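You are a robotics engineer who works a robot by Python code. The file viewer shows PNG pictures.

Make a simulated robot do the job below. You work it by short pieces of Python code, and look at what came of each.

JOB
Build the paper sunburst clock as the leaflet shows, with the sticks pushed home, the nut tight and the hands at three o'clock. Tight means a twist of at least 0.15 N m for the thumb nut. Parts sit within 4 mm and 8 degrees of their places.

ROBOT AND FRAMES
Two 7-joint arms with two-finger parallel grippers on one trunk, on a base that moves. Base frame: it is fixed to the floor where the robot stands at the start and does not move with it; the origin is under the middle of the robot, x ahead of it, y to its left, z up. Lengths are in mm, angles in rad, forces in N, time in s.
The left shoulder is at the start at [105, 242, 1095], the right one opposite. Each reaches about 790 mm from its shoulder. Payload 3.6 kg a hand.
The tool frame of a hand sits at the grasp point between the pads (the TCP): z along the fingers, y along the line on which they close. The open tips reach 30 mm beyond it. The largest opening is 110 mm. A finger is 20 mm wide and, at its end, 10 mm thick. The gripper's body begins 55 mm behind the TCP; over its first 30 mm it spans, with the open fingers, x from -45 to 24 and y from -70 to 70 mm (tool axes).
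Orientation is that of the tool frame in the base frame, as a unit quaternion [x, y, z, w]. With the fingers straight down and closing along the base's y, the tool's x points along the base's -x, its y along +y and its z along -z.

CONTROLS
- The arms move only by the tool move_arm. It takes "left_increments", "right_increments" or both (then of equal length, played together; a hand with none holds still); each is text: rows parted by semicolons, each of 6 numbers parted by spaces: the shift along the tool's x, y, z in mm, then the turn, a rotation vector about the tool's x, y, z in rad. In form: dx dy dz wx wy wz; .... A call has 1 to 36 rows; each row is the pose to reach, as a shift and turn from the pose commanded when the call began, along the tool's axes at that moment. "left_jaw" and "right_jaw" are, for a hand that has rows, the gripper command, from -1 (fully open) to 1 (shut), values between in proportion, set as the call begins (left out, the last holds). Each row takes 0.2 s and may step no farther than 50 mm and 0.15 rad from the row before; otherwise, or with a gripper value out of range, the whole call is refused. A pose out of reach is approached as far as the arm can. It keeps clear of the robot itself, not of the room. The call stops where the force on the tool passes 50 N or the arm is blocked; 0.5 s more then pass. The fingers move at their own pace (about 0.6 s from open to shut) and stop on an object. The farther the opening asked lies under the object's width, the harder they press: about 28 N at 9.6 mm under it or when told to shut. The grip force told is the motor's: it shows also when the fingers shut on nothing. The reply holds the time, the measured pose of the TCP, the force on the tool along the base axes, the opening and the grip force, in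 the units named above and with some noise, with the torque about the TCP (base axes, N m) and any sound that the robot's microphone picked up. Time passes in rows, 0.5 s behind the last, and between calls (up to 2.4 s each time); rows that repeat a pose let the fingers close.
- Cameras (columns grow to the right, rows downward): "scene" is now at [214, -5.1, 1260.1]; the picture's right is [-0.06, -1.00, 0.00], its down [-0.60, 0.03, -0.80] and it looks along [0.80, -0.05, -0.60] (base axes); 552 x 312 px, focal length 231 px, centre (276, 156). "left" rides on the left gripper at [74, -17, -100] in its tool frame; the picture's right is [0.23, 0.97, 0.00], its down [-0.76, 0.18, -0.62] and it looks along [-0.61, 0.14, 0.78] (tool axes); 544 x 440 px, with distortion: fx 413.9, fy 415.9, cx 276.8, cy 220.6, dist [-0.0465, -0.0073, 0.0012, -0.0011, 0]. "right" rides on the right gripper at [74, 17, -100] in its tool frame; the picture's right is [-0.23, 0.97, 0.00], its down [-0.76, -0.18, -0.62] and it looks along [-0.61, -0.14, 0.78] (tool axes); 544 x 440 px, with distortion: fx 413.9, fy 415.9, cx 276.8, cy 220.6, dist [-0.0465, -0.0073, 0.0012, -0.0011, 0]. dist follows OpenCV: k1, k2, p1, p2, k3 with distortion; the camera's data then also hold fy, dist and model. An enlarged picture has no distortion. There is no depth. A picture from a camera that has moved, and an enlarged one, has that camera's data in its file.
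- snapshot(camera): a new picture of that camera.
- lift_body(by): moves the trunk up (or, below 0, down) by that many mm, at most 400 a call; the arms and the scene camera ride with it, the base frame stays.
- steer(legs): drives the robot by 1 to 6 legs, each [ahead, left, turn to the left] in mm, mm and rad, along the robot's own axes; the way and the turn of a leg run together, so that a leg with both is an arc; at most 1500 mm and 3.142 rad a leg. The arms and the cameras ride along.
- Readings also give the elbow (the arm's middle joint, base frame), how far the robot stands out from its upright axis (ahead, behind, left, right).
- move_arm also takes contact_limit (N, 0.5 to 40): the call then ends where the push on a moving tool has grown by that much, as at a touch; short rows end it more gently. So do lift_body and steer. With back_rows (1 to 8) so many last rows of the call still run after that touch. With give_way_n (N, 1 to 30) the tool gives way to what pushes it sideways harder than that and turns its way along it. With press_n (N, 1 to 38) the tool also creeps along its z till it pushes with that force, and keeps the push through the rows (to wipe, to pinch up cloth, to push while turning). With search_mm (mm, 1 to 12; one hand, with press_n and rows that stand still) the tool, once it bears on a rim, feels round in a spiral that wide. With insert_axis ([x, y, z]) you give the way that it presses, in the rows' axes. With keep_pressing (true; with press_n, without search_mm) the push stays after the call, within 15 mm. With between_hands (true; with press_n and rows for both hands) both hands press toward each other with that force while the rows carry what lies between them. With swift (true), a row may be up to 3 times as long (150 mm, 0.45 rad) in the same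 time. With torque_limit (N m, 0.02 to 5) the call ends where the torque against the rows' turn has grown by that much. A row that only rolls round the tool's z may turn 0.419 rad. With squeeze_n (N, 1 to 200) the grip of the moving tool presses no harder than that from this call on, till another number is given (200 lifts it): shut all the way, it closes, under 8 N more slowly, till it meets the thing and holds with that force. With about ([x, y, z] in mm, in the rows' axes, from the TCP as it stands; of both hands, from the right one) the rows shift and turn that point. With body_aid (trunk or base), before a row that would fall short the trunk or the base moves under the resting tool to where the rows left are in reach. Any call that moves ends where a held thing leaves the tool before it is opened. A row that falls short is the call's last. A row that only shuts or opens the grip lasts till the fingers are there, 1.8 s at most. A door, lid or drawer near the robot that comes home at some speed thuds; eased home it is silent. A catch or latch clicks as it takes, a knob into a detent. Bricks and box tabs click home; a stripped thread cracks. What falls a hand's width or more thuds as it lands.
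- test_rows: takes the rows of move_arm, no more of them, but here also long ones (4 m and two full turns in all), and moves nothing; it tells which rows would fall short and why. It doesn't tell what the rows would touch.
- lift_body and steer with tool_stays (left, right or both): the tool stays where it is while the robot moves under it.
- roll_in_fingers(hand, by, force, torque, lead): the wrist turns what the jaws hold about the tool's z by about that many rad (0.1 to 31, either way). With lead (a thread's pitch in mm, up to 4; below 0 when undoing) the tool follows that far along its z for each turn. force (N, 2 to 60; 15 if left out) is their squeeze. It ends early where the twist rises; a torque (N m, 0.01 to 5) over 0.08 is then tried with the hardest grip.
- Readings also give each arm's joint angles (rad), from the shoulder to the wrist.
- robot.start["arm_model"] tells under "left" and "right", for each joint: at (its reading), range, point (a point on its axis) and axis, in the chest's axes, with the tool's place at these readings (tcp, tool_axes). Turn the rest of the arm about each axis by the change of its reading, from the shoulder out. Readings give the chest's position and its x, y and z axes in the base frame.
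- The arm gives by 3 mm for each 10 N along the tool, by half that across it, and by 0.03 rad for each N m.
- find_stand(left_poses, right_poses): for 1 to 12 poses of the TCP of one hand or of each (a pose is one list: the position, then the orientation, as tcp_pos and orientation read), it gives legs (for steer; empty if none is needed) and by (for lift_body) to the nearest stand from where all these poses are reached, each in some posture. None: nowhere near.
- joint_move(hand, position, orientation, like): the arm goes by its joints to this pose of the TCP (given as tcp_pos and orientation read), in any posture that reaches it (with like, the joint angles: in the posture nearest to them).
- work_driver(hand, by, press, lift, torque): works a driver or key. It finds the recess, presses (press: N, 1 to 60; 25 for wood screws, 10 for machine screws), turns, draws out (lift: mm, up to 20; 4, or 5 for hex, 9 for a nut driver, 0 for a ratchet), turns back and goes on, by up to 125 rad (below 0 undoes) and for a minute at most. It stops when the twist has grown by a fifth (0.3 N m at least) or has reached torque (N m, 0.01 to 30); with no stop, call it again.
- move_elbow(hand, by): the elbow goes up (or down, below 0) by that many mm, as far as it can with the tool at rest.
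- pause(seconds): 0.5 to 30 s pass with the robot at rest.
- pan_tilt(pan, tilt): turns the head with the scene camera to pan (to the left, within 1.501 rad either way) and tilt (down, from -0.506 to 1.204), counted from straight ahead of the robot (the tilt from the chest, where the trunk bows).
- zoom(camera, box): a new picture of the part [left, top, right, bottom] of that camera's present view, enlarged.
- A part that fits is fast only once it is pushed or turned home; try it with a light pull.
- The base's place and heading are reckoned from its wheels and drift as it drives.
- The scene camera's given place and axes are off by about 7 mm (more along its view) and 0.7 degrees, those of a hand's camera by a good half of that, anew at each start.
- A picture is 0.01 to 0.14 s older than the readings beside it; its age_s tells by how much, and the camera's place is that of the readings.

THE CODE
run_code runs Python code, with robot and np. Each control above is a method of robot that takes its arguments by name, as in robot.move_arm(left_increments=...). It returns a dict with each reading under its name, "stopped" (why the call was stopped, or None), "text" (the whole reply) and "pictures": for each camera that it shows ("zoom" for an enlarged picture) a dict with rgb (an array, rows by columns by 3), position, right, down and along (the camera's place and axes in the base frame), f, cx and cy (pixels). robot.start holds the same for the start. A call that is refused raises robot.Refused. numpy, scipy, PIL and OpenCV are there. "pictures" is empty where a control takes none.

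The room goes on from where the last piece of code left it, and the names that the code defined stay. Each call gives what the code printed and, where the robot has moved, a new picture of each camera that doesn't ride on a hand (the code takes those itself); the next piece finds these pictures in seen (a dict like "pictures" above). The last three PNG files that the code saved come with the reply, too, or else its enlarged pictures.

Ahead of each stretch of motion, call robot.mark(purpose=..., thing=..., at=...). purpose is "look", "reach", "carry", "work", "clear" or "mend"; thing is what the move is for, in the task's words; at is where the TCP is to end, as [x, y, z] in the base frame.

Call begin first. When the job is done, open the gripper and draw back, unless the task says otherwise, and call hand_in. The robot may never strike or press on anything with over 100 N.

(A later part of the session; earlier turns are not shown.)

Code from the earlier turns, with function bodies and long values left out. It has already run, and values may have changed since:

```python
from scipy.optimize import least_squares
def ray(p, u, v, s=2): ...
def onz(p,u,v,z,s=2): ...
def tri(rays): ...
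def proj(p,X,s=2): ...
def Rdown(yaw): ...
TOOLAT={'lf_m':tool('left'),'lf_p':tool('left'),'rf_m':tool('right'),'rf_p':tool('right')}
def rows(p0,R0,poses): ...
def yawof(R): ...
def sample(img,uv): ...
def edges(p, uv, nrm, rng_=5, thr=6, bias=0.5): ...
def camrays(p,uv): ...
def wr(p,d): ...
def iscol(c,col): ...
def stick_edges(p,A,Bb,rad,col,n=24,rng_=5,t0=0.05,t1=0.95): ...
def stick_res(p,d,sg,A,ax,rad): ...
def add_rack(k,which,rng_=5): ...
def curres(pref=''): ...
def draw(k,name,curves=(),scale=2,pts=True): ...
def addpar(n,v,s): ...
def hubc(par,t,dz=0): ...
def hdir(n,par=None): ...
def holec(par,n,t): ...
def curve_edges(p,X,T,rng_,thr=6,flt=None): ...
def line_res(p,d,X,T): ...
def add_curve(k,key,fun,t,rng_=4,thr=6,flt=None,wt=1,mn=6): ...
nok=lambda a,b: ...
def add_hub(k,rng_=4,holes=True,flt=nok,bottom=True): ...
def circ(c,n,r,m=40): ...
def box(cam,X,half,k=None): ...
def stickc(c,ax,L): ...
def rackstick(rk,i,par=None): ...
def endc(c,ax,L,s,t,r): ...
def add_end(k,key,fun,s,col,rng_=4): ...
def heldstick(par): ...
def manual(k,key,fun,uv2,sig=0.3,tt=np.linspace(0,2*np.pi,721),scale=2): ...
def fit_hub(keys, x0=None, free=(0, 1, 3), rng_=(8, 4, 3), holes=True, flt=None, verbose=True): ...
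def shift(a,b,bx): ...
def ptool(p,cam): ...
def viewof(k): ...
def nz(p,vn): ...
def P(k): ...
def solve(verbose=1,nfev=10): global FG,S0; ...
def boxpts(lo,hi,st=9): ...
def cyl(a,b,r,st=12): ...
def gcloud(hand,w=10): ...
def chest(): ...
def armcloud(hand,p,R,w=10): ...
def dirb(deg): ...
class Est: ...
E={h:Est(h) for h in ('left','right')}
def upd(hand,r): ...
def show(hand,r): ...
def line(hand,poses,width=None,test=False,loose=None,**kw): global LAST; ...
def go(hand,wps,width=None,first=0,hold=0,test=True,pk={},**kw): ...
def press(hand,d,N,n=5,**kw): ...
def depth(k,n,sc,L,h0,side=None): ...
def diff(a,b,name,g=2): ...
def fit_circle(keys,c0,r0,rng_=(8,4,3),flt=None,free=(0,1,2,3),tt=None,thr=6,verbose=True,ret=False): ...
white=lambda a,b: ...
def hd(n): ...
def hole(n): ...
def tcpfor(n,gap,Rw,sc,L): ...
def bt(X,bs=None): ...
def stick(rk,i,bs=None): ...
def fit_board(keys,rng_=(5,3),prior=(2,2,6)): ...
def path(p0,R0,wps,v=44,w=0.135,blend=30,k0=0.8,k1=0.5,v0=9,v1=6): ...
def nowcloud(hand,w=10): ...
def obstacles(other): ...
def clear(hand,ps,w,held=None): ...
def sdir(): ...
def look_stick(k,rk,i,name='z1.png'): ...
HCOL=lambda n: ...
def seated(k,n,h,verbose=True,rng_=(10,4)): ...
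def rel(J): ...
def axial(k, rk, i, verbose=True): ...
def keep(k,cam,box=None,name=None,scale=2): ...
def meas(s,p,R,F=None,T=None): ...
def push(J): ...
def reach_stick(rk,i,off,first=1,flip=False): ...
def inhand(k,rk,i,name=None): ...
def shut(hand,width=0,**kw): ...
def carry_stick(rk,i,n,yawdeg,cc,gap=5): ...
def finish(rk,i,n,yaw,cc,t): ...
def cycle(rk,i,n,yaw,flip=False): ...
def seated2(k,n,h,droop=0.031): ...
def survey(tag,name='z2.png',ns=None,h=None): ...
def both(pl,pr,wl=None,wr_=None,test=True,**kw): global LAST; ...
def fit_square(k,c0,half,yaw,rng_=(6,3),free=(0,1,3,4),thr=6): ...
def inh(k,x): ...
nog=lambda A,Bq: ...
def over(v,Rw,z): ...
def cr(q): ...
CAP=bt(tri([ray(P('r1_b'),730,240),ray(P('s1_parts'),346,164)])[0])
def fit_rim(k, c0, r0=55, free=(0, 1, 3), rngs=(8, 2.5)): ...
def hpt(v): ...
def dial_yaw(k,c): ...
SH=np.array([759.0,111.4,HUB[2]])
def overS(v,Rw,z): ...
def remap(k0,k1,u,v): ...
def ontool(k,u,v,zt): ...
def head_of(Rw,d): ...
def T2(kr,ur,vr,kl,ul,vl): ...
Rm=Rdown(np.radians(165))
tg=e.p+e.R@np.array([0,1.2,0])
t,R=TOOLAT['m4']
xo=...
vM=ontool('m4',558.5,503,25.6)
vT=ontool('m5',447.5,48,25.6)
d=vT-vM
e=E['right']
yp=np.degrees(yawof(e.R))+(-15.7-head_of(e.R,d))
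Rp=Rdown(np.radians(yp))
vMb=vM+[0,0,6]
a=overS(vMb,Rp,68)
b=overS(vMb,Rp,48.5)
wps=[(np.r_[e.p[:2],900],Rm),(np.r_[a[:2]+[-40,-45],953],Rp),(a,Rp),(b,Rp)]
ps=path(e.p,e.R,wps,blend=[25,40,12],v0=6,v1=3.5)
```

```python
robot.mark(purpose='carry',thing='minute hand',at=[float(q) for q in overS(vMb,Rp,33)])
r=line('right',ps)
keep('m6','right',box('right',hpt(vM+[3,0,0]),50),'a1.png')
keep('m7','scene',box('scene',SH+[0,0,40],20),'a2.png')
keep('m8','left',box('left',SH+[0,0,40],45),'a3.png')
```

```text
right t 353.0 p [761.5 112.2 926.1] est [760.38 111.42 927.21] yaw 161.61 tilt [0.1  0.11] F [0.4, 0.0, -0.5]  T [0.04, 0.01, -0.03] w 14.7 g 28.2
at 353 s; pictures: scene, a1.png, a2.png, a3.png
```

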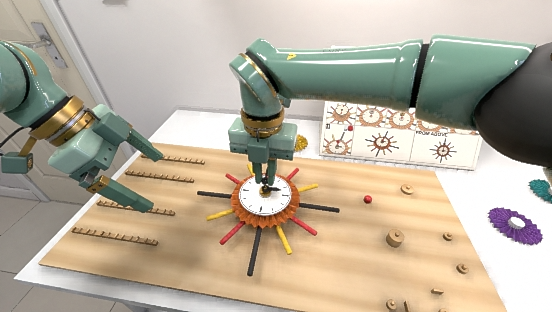

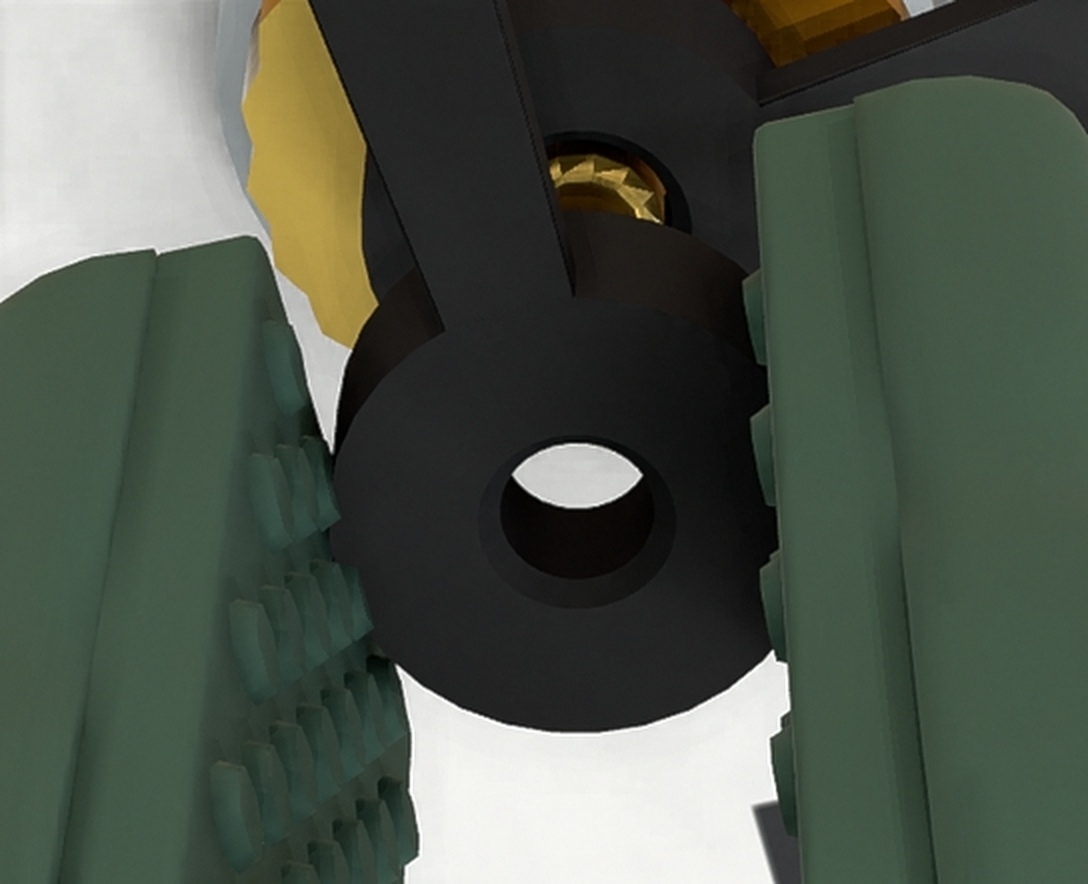

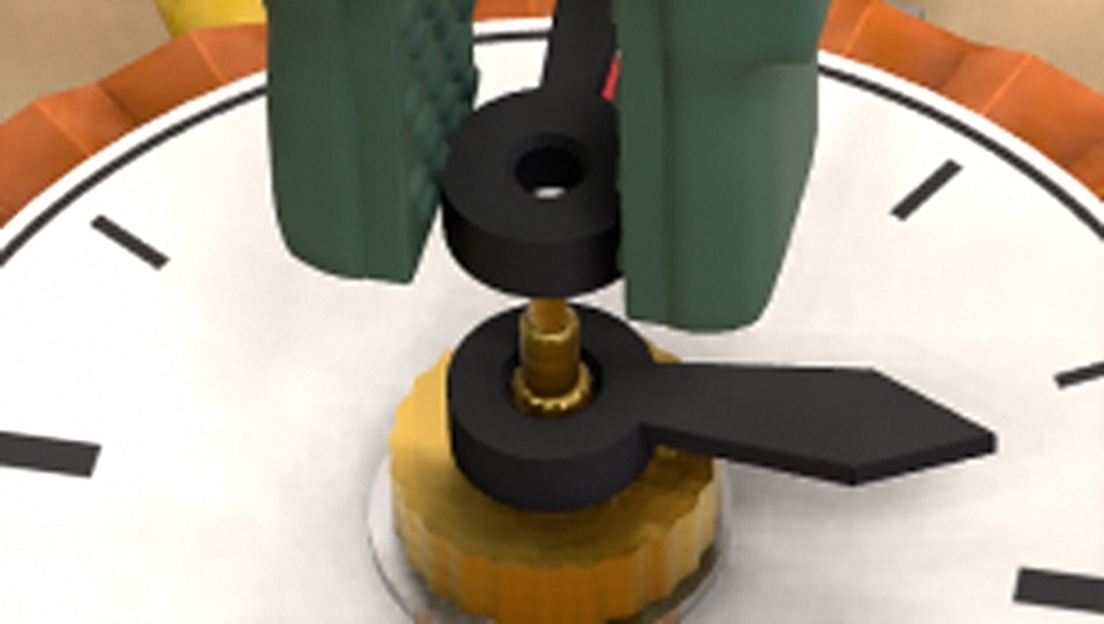

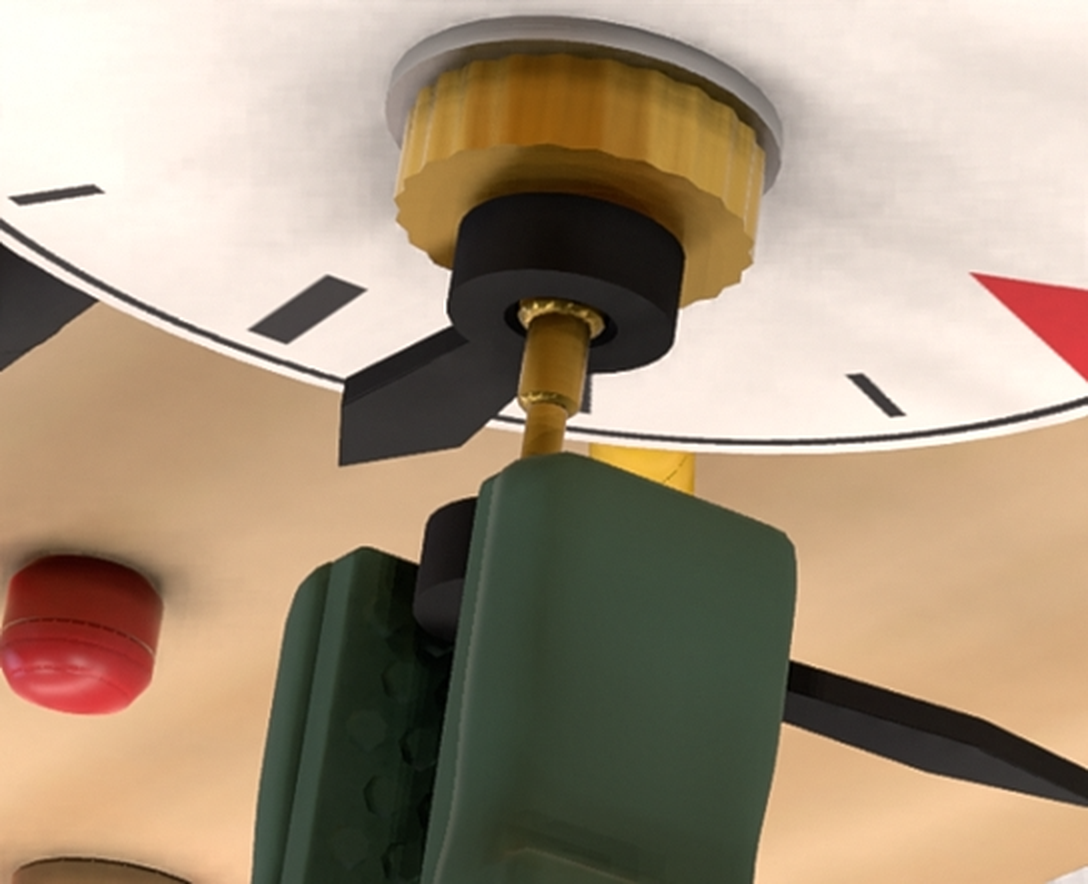

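```python
def arcfit(k,pts,zt,r):
    Q=np.array([ontool(k,u,v,zt) for u,v in pts])[:,:2]
    s=least_squares(lambda c:np.linalg.norm(Q-c,axis=1)-r,np.zeros(2)); return np.r_[s.x,zt],np.round(s.fun,2)
t,R=TOOLAT['m6']
c,res=arcfit('m6',[(545,135),(575,131),(610,134),(645,149),(672,174),(688,205),(692,228)],47.0,3.93); print(c,res)
uv=proj(P('m6'),t+R@c)[0]; print(uv)
H_=T2('m6',577,521,'m7',550,164); A_=T2('m6',uv[0],uv[1],'m7',552,381); dd=A_[0]-H_[0]; print(H_,A_,dd,R.T@dd)
print(ontool('m6',577,521,25.6))
```

```text
[-0.79  0.13 47.  ] [ 0.05 -0.02 -0.01 -0.02 -0.01  0.01  0.03]
[582.44 231.3 ]
(array([760.19, 110.99, 902.21]), [0.05, 0.05]) (array([759.16, 111.55, 879.63]), [0.1, 0.1]) [ -1.03   0.56 -22.58] [-1.09 -0.14 22.58]
[-0.28  0.09 25.6 ]
at 353 s; pictures: none, as the robot has not moved
```

```python
e=E['right']; p0=e.p.copy(); xy=p0[:2]+np.array([-0.9,0.45])
robot.mark(purpose='work',thing='minute hand',at=[float(xy[0]),float(xy[1]),911.5])
ps=[(np.r_[xy,z],Rp) for z in (926,923.5,921.5,919.8,918.3,916.8,915.2,913.6,912,910.3)]
r=line('right',ps,contact_limit=3)
bR=box('right',hpt(vM+[3,0,0]),50); bS=box('scene',SH+[0,0,36],20); bL=box('left',SH+[0,0,36],45)
keep('m6','right',bR,'a1.png')
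keep('m7','scene',bS,'a2.png')
keep('m8','left',bL,'a3.png')
```

```text
right t 355.8 p [758.9 112.2 911.4] est [759.15 111.9  912.19] yaw 161.44 tilt [ 0.02 -0.03] F [0.6, -0.7, -2.9]  T [-0.06, -0.03, -0.01] w 14.7 g 27.8
    ['heard: snap', "stopped in row 10 (right hand): the force on the tool changed by as much as was asked; the commanded pose now lies on the row's line, as far along as the tool got"]
at 356 s; pictures: scene, a1.png, a2.png, a3.png
```

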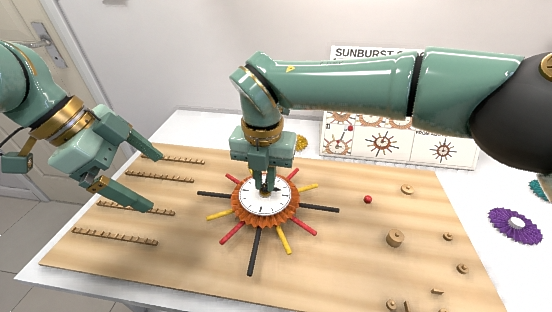

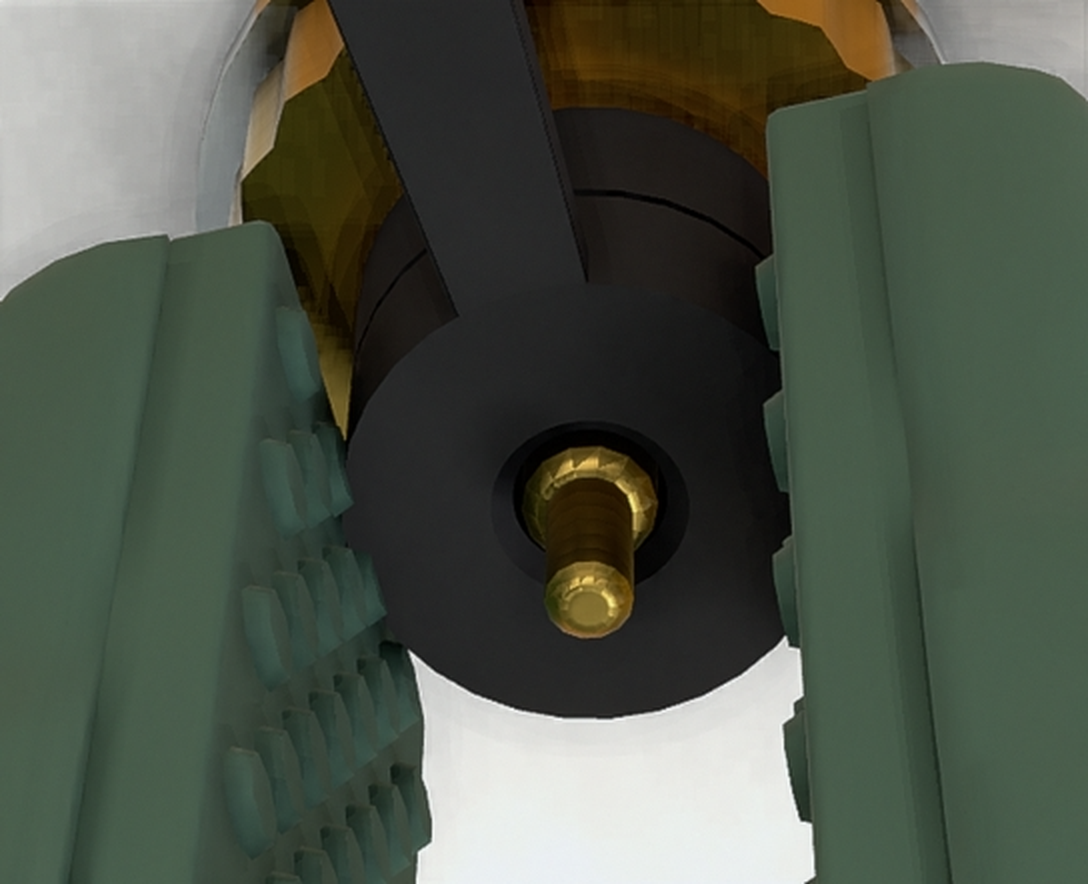

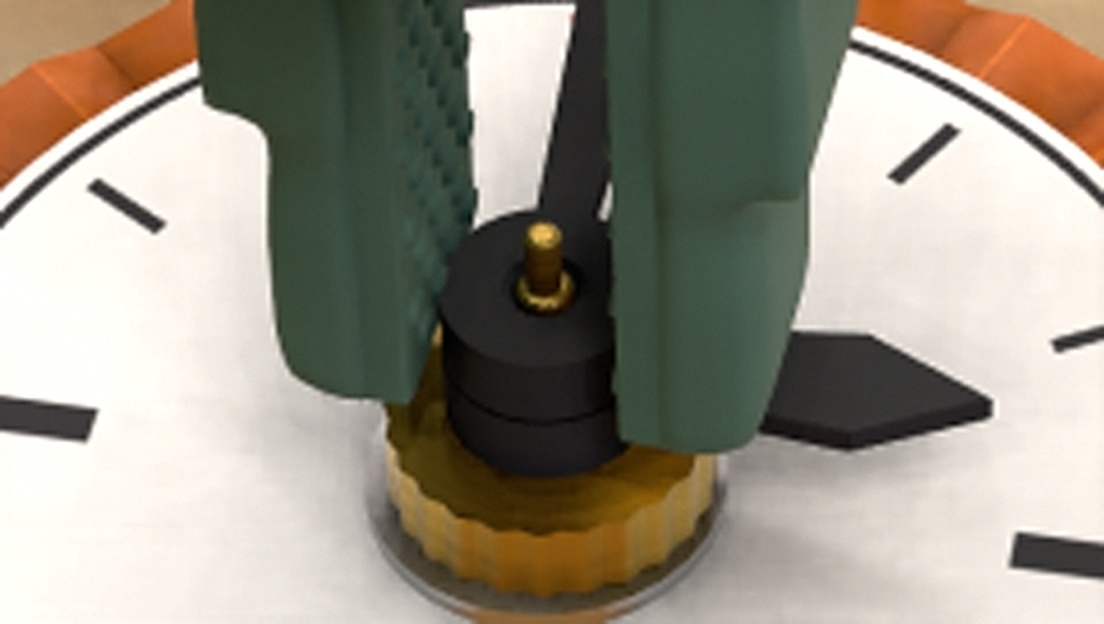

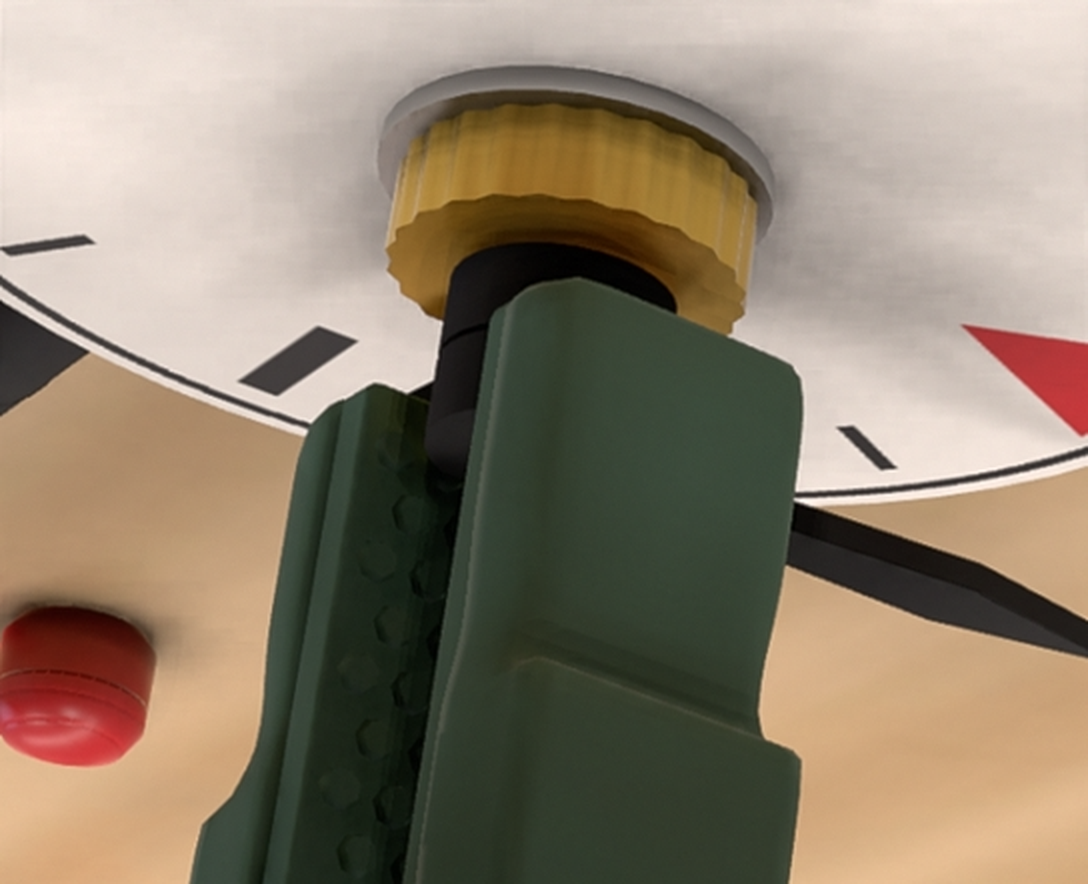

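```python
r=press('right',[0,0,-1],5,n=4)
keep('m6','right',bR,'a1.png')
keep('m5','right',box('right',hpt(np.array([22,0,25.6])),170),'a2.png')
keep('c0','scene',box('scene',CAP,25),'a3.png')
```

```text
right t 356.8 p [758.9 112.1 911.2] est [759.   112.08 909.54] yaw 161.43 tilt [ 0.03 -0.04] F [0.8, -1.2, 7.0] [0.76, -1.06, 5.17] T [-0.06, -0.06, -0.03] w 14.7 g 27.8
at 357 s; pictures: scene, a1.png, a2.png, a3.png
```

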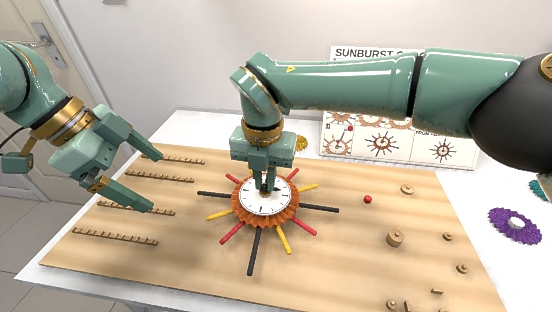

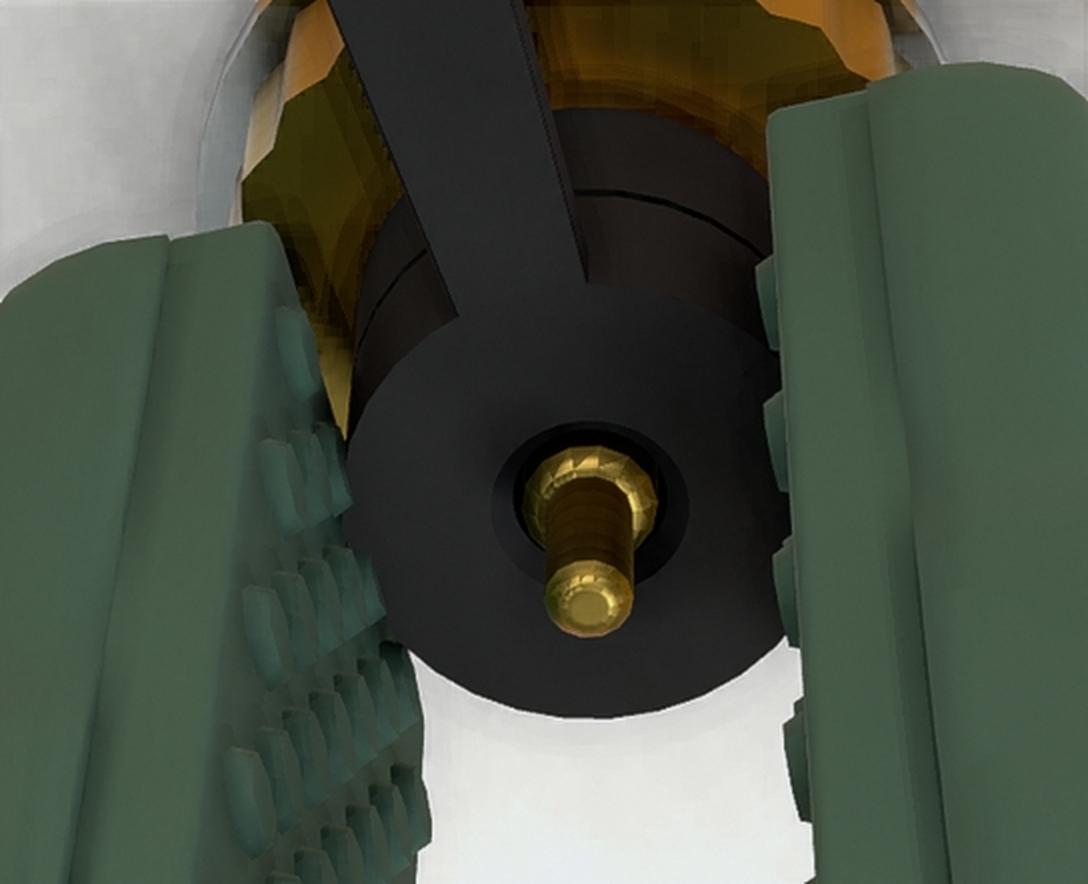

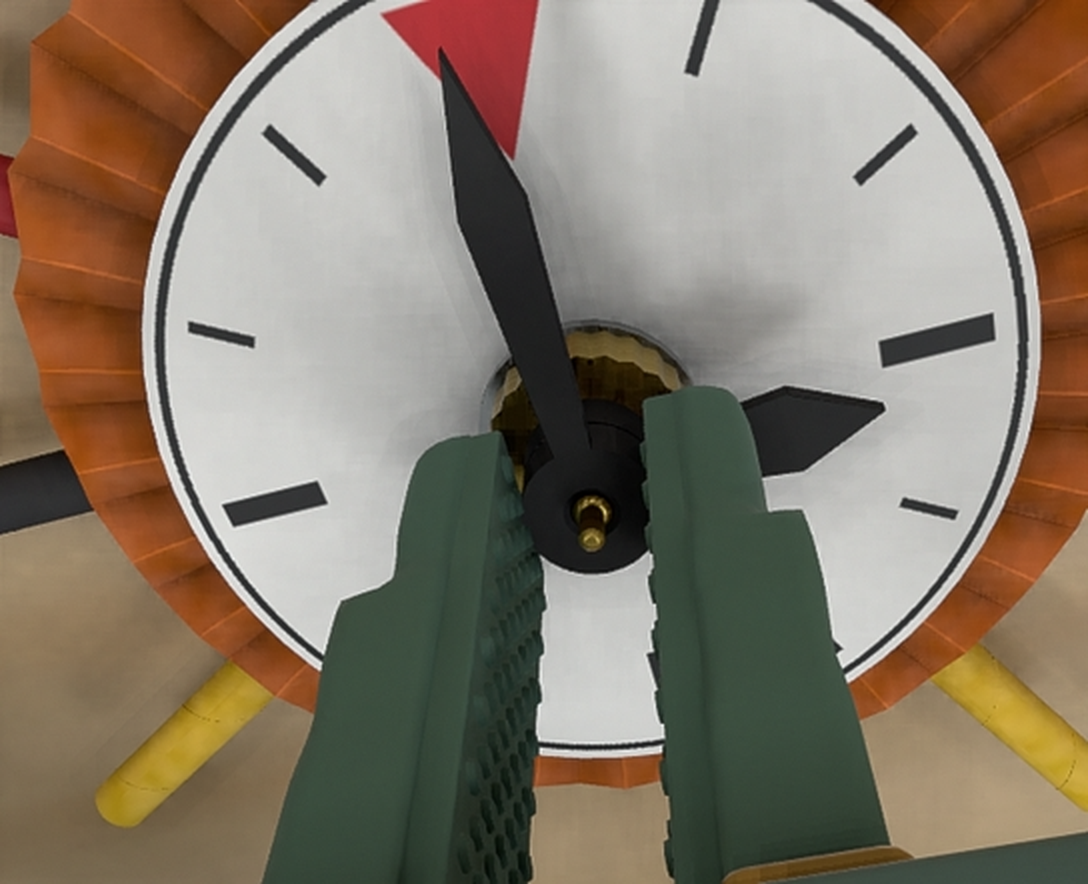

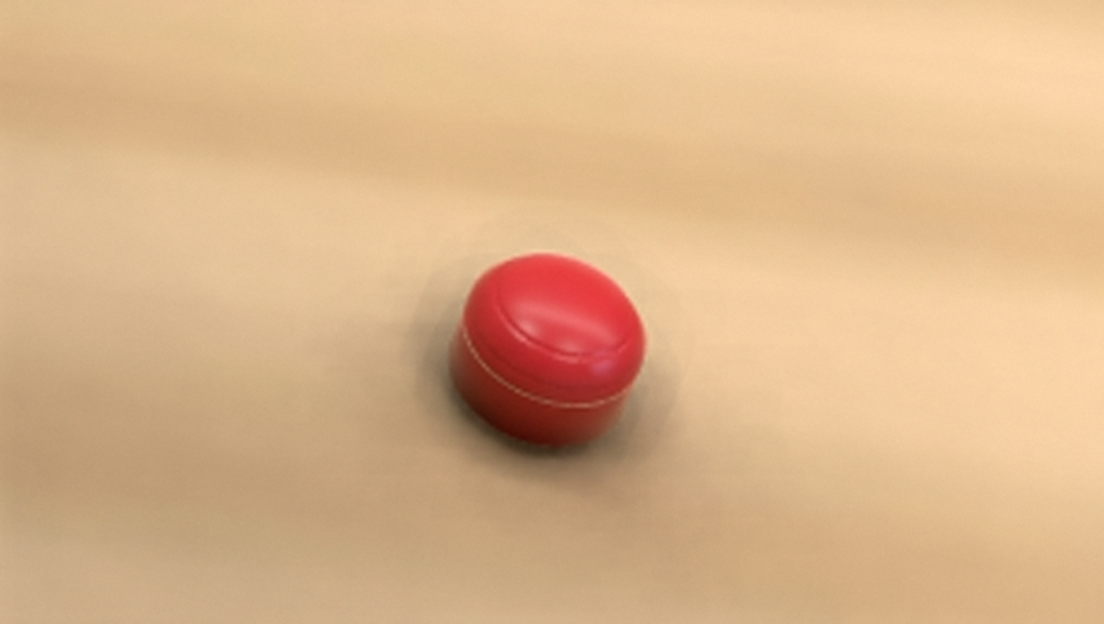

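```python
c=ontool('m6',590,507,25.6); ang=lambda v:np.degrees(np.arctan2(v[1],v[0]))
mt=ontool('m5',440,48,25.6)-c; ht=ontool('m5',885,407,32)-c; d39=ontool('m5',938,340,48.4)-ontool('m5',275,503,48.4)
print('minute vs dial 12',ang(mt)-(ang(d39)-90),'hour vs dial 3',ang(ht)-ang(d39),np.linalg.norm(mt[:2]),np.linalg.norm(ht[:2]),np.linalg.norm(d39))
p=P('c0')
C0=onz(p,546,352,818.5); print(C0)
for z,r_ in ((811,8),(818,8)): pass
draw('c0','a3.png',[circ(np.r_[C0[:2],811],[0,0,1],8),circ(np.r_[C0[:2],818.5],[0,0,1],8),circ(np.r_[C0[:2],823],[0,0,1],5.5)],pts=False)
print(tri([ray(P('c0'),546,352),ray(P('m8'),78,696)]))
```

```text
minute vs dial 12 -0.9226948780243043 hour vs dial 3 -1.74848955154566 49.424376242487675 34.03337827082629 86.59977784432918
[ 750.11 -124.57  818.5 ]
(array([ 751.92, -125.94,  816.37]), [0.19, 0.19])
at 357 s; pictures: a3.png
```

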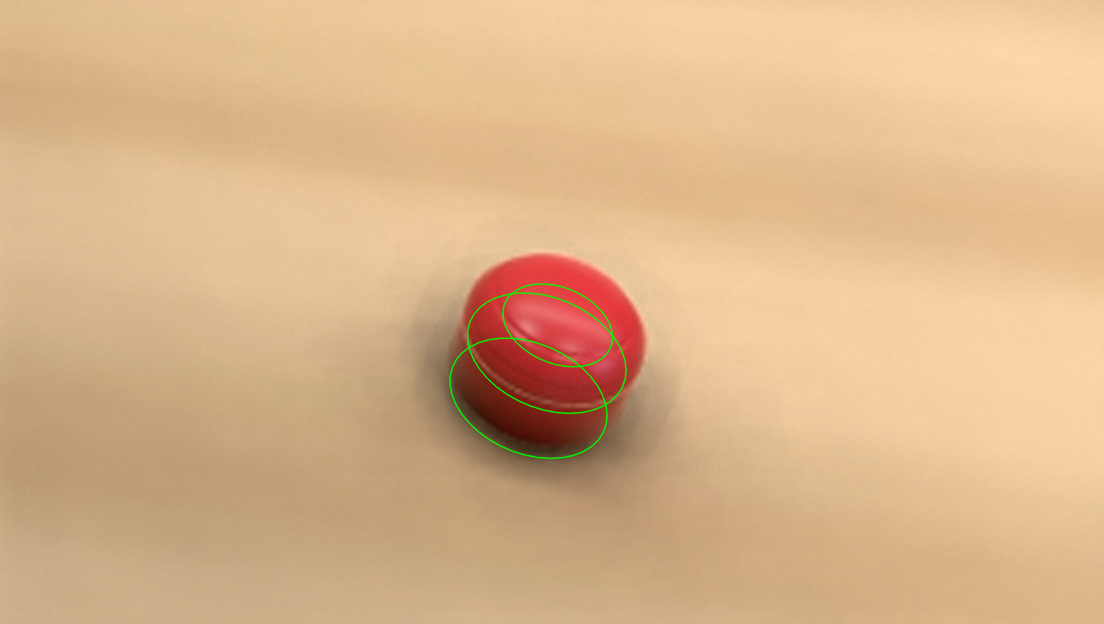

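```python
e=E['right']
robot.mark(purpose='clear',thing='minute hand',at=[float(e.p[0]),float(e.p[1]),945.0])
r=line('right',[(e.p+[0,0,2.3],Rp)])
r=shut('right',32); assert r['right_grip_width']>26
CP=onz(P('c0'),549,338,818.5); print(CP)
Rc=Rp
tg=np.r_[CP[:2],870]
robot.mark(purpose='reach',thing='red cap',at=[float(CP[0]),float(CP[1]),842.8])
wps=[(np.r_[e.p[:2],950],Rp),(np.r_[tg[:2]+[1,35],930],Rc),(tg,Rc)]
ps=path(e.p,e.R,wps,blend=[14,45]); print(np.array([p for p,R in ps]).round())
r=line('right',ps,test=True)
keep('c1','right',box('right',CP,60),'a1.png')
keep('c2','left',box('left',SH+[0,0,36],45),'a2.png')
keep('s1','scene',[210,165,324,229],'a3.png')
```

```text
right t 357.2 p [758.9 112.1 911.3] est [758.88 112.18 911.64] yaw 161.43 tilt [ 0.04 -0.03] F [1.3, -1.4, -0.4]  T [-0.01, -0.02, -0.05] w 14.7 g 27.3
right t 357.8 p [758.4 112.3 911.7] est [758.71 112.16 911.88] yaw 161.40 tilt [ 0.05 -0.04] F [0.6, -0.2, -0.9] [0.24, -0.47, -0.6] T [0.01, 0.03, 0.0] w 32.4 g 0.0
[ 751.86 -125.66  818.5 ]
[[ 759.  112.  924.]
 [ 759.  107.  947.]
 [ 757.   68.  946.]
 [ 756.   28.  942.]
 [ 755.  -12.  938.]
 [ 754.  -52.  934.]
 [ 753.  -88.  920.]
 [ 752. -108.  900.]
 [ 752. -117.  885.]
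 [ 752. -122.  876.]
 [ 752. -126.  870.]]
right t 360.5 p [ 751.7 -124.7  869.2] est [ 751.59 -125.07  869.91] yaw 161.42 tilt [ 0.04 -0.05] F [-0.1, 0.7, -0.5]  T [0.01, 0.02, 0.0] w 32.4 g 0.1
at 360 s; pictures: scene, a1.png, a2.png, a3.png
```

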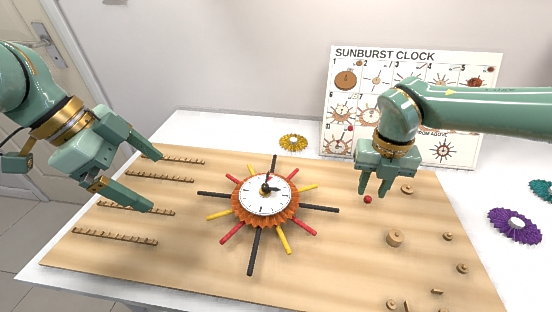

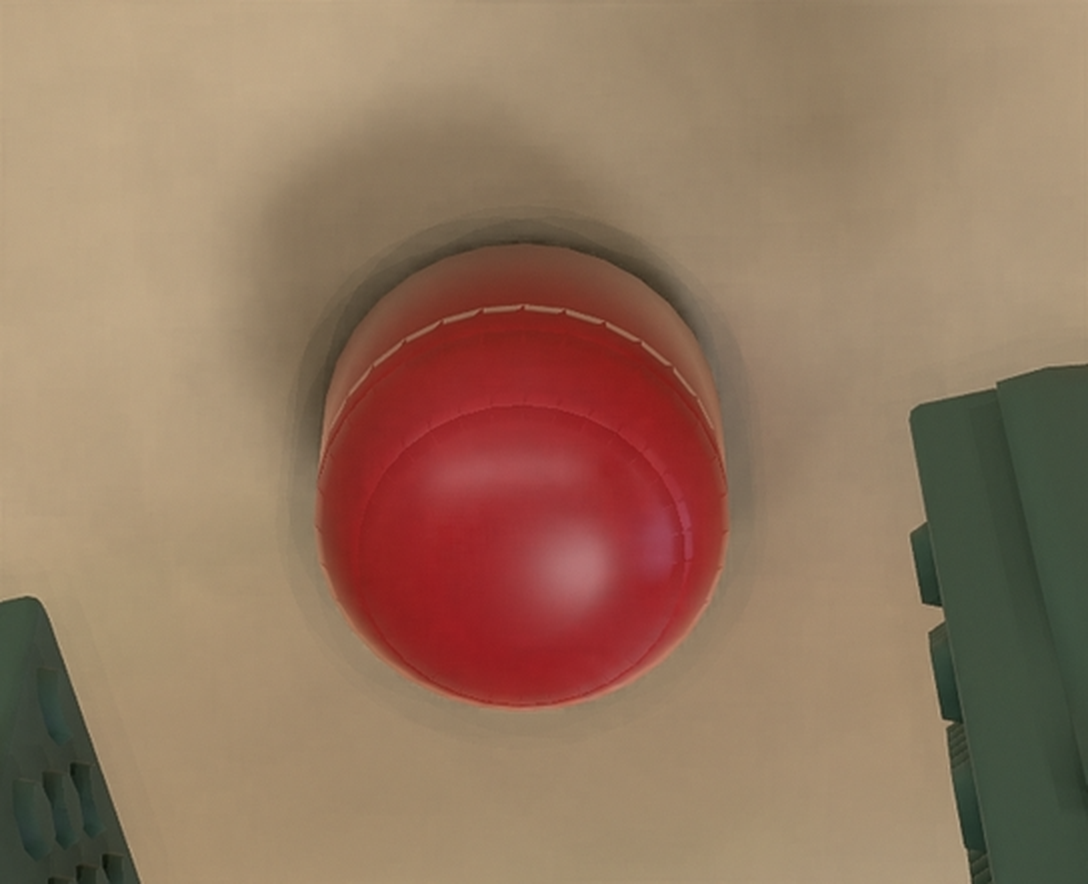

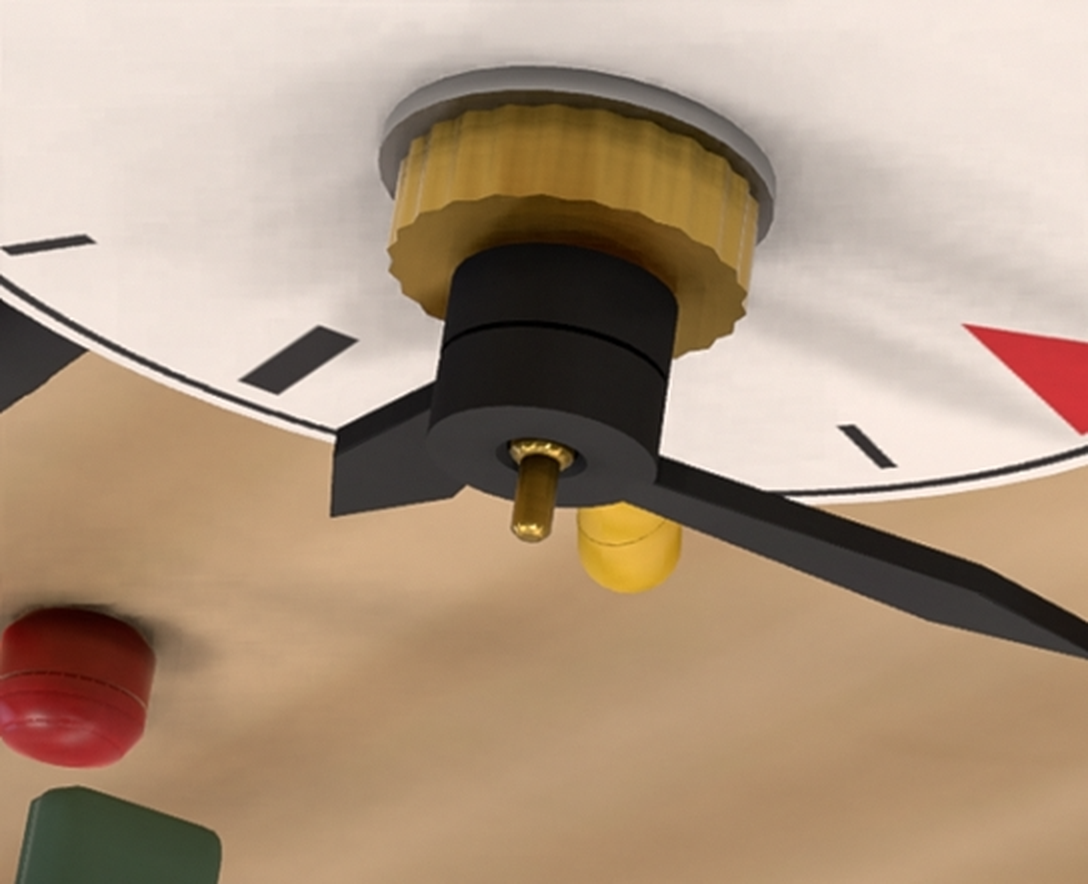

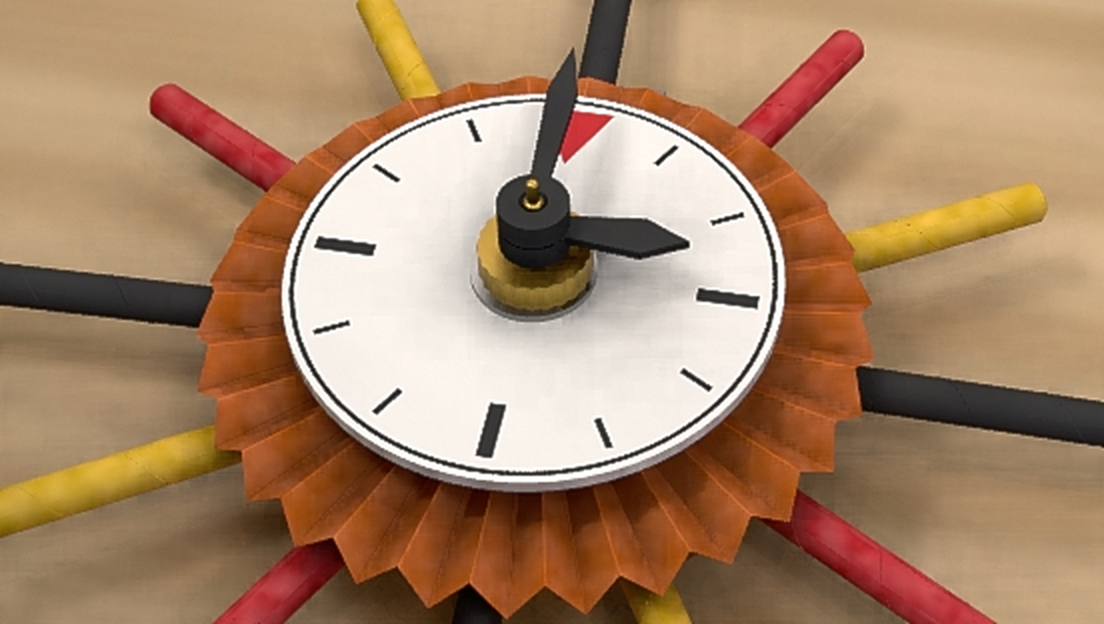

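```python
def arcfit2(k,pts,zt):
    Q=np.array([ontool(k,u,v,zt) for u,v in pts])[:,:2]
    s=least_squares(lambda c:np.linalg.norm(Q-c[:2],axis=1)-c[2],np.array([0,0,9.])); return s.x,np.round(s.fun,2)
foot=[(523,243),(484,246),(443,259),(408,277),(375,302),(562,246),(602,257),(640,276),(672,302)]
seam=[(523,306),(483,310),(442,321),(406,340),(373,366),(566,310),(606,322),(642,341),(674,367),(700,400),(346,400),(318,490),(726,495)]
print(arcfit2('c1',foot,58.9)); 
for zt in (50.5,51.5,52.5): print(zt,arcfit2('c1',seam,zt)[0])
print(arcfit('c1',foot,58.9,9.0))
```

```text
(array([-1.44, -0.35,  9.46]), array([-0.01,  0.02, -0.03, -0.02,  0.02,  0.01,  0.01,  0.01, -0.02]))
50.5 [-0.36 -0.15  9.02]
51.5 [-0.83 -0.26  9.08]
52.5 [-1.3  -0.37  9.14]
(array([-0.93, -0.23, 58.9 ]), array([-0.07, -0.03, -0.04,  0.01,  0.12, -0.04, -0.01,  0.04,  0.09]))
at 360 s; pictures: none, as the robot has not moved
```

```python
e=E['right']
tg=e.p+e.R@np.array([-0.5,-0.1,0]); tg[2]=843.0
robot.mark(purpose='reach',thing='red cap',at=[float(a) for a in tg])
r=go('right',[(tg,Rc)],width=28)
r=shut('right',0)
keep('c3','right',box('right',hpt(np.array([0,0,24])),60),'a1.png')
keep('c4','scene',box('scene',CP,20),'a2.png')
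```

```text
right t 361.5 p [ 751.5 -125.4  842.1] est [ 751.24 -124.86  842.74] yaw 161.41 tilt [ 0.04 -0.02] F [0.3, 1.1, 0.8]  T [0.0, 0.02, 0.0] w 28.2 g 0.1
right t 362.1 p [ 751.  -125.3  842.4] est [ 751.15 -124.86  842.7 ] yaw 161.38 tilt [ 0.06 -0.02] F [-0.2, 0.5, 0.1] [-0.2, -0.12, 0.18] T [0.0, -0.03, -0.01] w 17.0 g 28.2
at 362 s; pictures: scene, a1.png, a2.png
```

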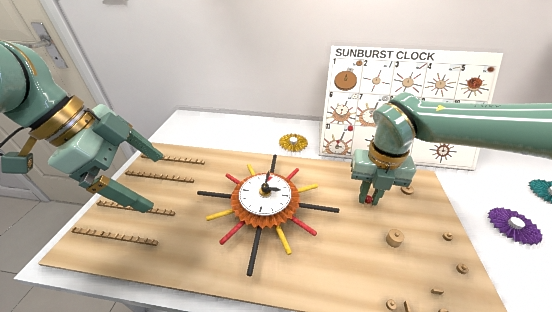

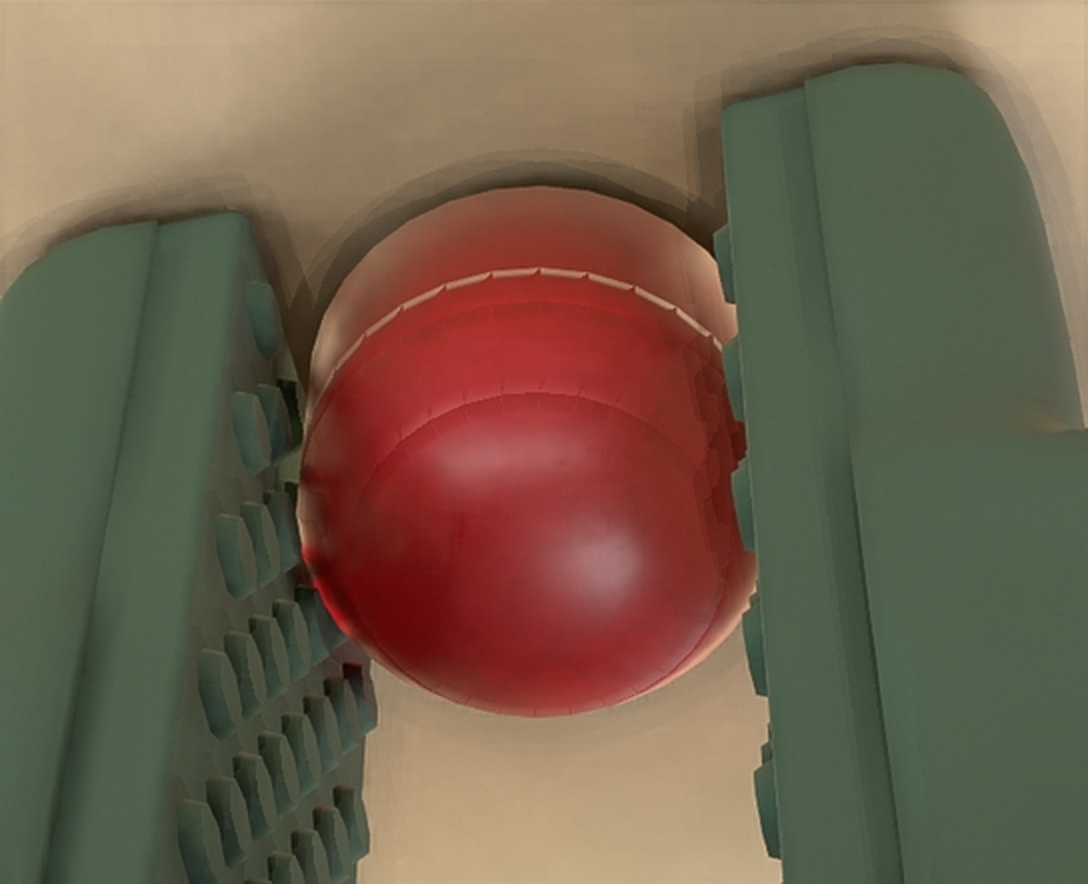

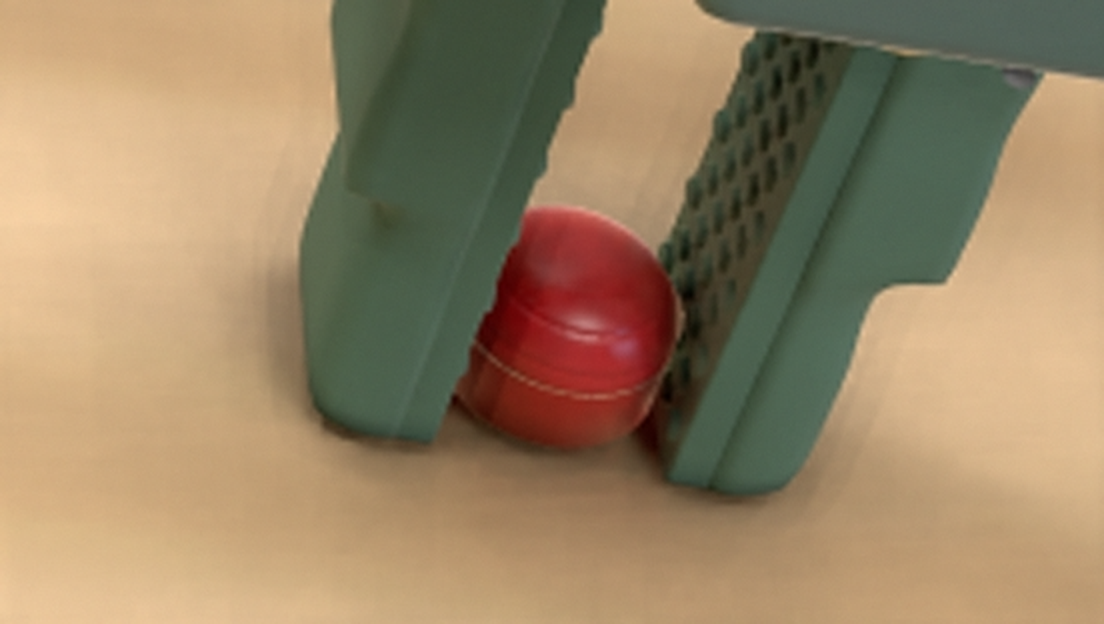

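```python
foot=[(540,186),(494,188),(447,201),(404,223),(367,251),(586,191),(631,205),(675,228),(712,256)]
seam=[(539,271),(492,274),(444,287),(403,309),(365,337),(588,276),(634,290),(678,313),(716,343),(334,373),(298,480)]
print(arcfit2('c3',foot,31.5)[0],arcfit('c3',foot,31.5,9.0)[0])
for zt in (23.5,24.5): print(zt,arcfit2('c3',seam,zt)[0],arcfit('c3',seam,zt,9.0)[0])
vC=arcfit('c3',foot,31.5,9.0)[0]; assert np.linalg.norm(vC[:2])<2
e=E['right']
SPX=np.array([758.9,112.1])+(Rp@vM)[:2]; print(SPX)
a=overS(vC,Rc,66); b=overS(vC,Rc,48.0)
wps=[(np.r_[e.p[:2],905],Rc),(np.r_[a[:2]+[-2,-55],950],Rc),(a,Rc),(b,Rc)]
ps=path(e.p,e.R,wps,blend=[30,40,12],v1=3.5); print(np.array([p for p,R in ps]).round())
robot.mark(purpose='carry',thing='red cap',at=[float(q) for q in overS(vC,Rc,39.5)])
r=line('right',ps,test=True)
keep('c5','right',box('right',hpt(vC+[4,0,0]),70),'a1.png')
keep('c6','scene',box('scene',SH+[0,0,44],20),'a2.png')
keep('c7','left',box('left',SH+[0,0,44],45),'a3.png')
```

```text
[-1.65 -0.41  9.32] [-1.3  -0.33 31.5 ]
23.5 [-1.   -0.21  9.15] [-0.82 -0.22 23.5 ]
24.5 [-1.58 -0.35  9.23] [-1.31 -0.36 24.5 ]
[758.56 112.13]
[[ 751. -125.  855.]
 [ 751. -124.  882.]
 [ 752.  -99.  911.]
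 [ 754.  -59.  921.]
 [ 755.  -19.  931.]
 [ 756.   21.  941.]
 [ 758.   60.  948.]
 [ 759.   87.  947.]
 [ 759.  104.  945.]
 [ 760.  111.  938.]
 [ 760.  111.  931.]
 [ 760.  111.  927.]]
right t 364.9 p [761.2 111.7 923.3] est [760.03 111.35 925.46] yaw 161.43 tilt [0.05 0.  ] F [-0.1, -0.3, 0.0]  T [0.02, 0.0, 0.01] w 17.0 g 28.3
at 365 s; pictures: scene, a1.png, a2.png, a3.png
```

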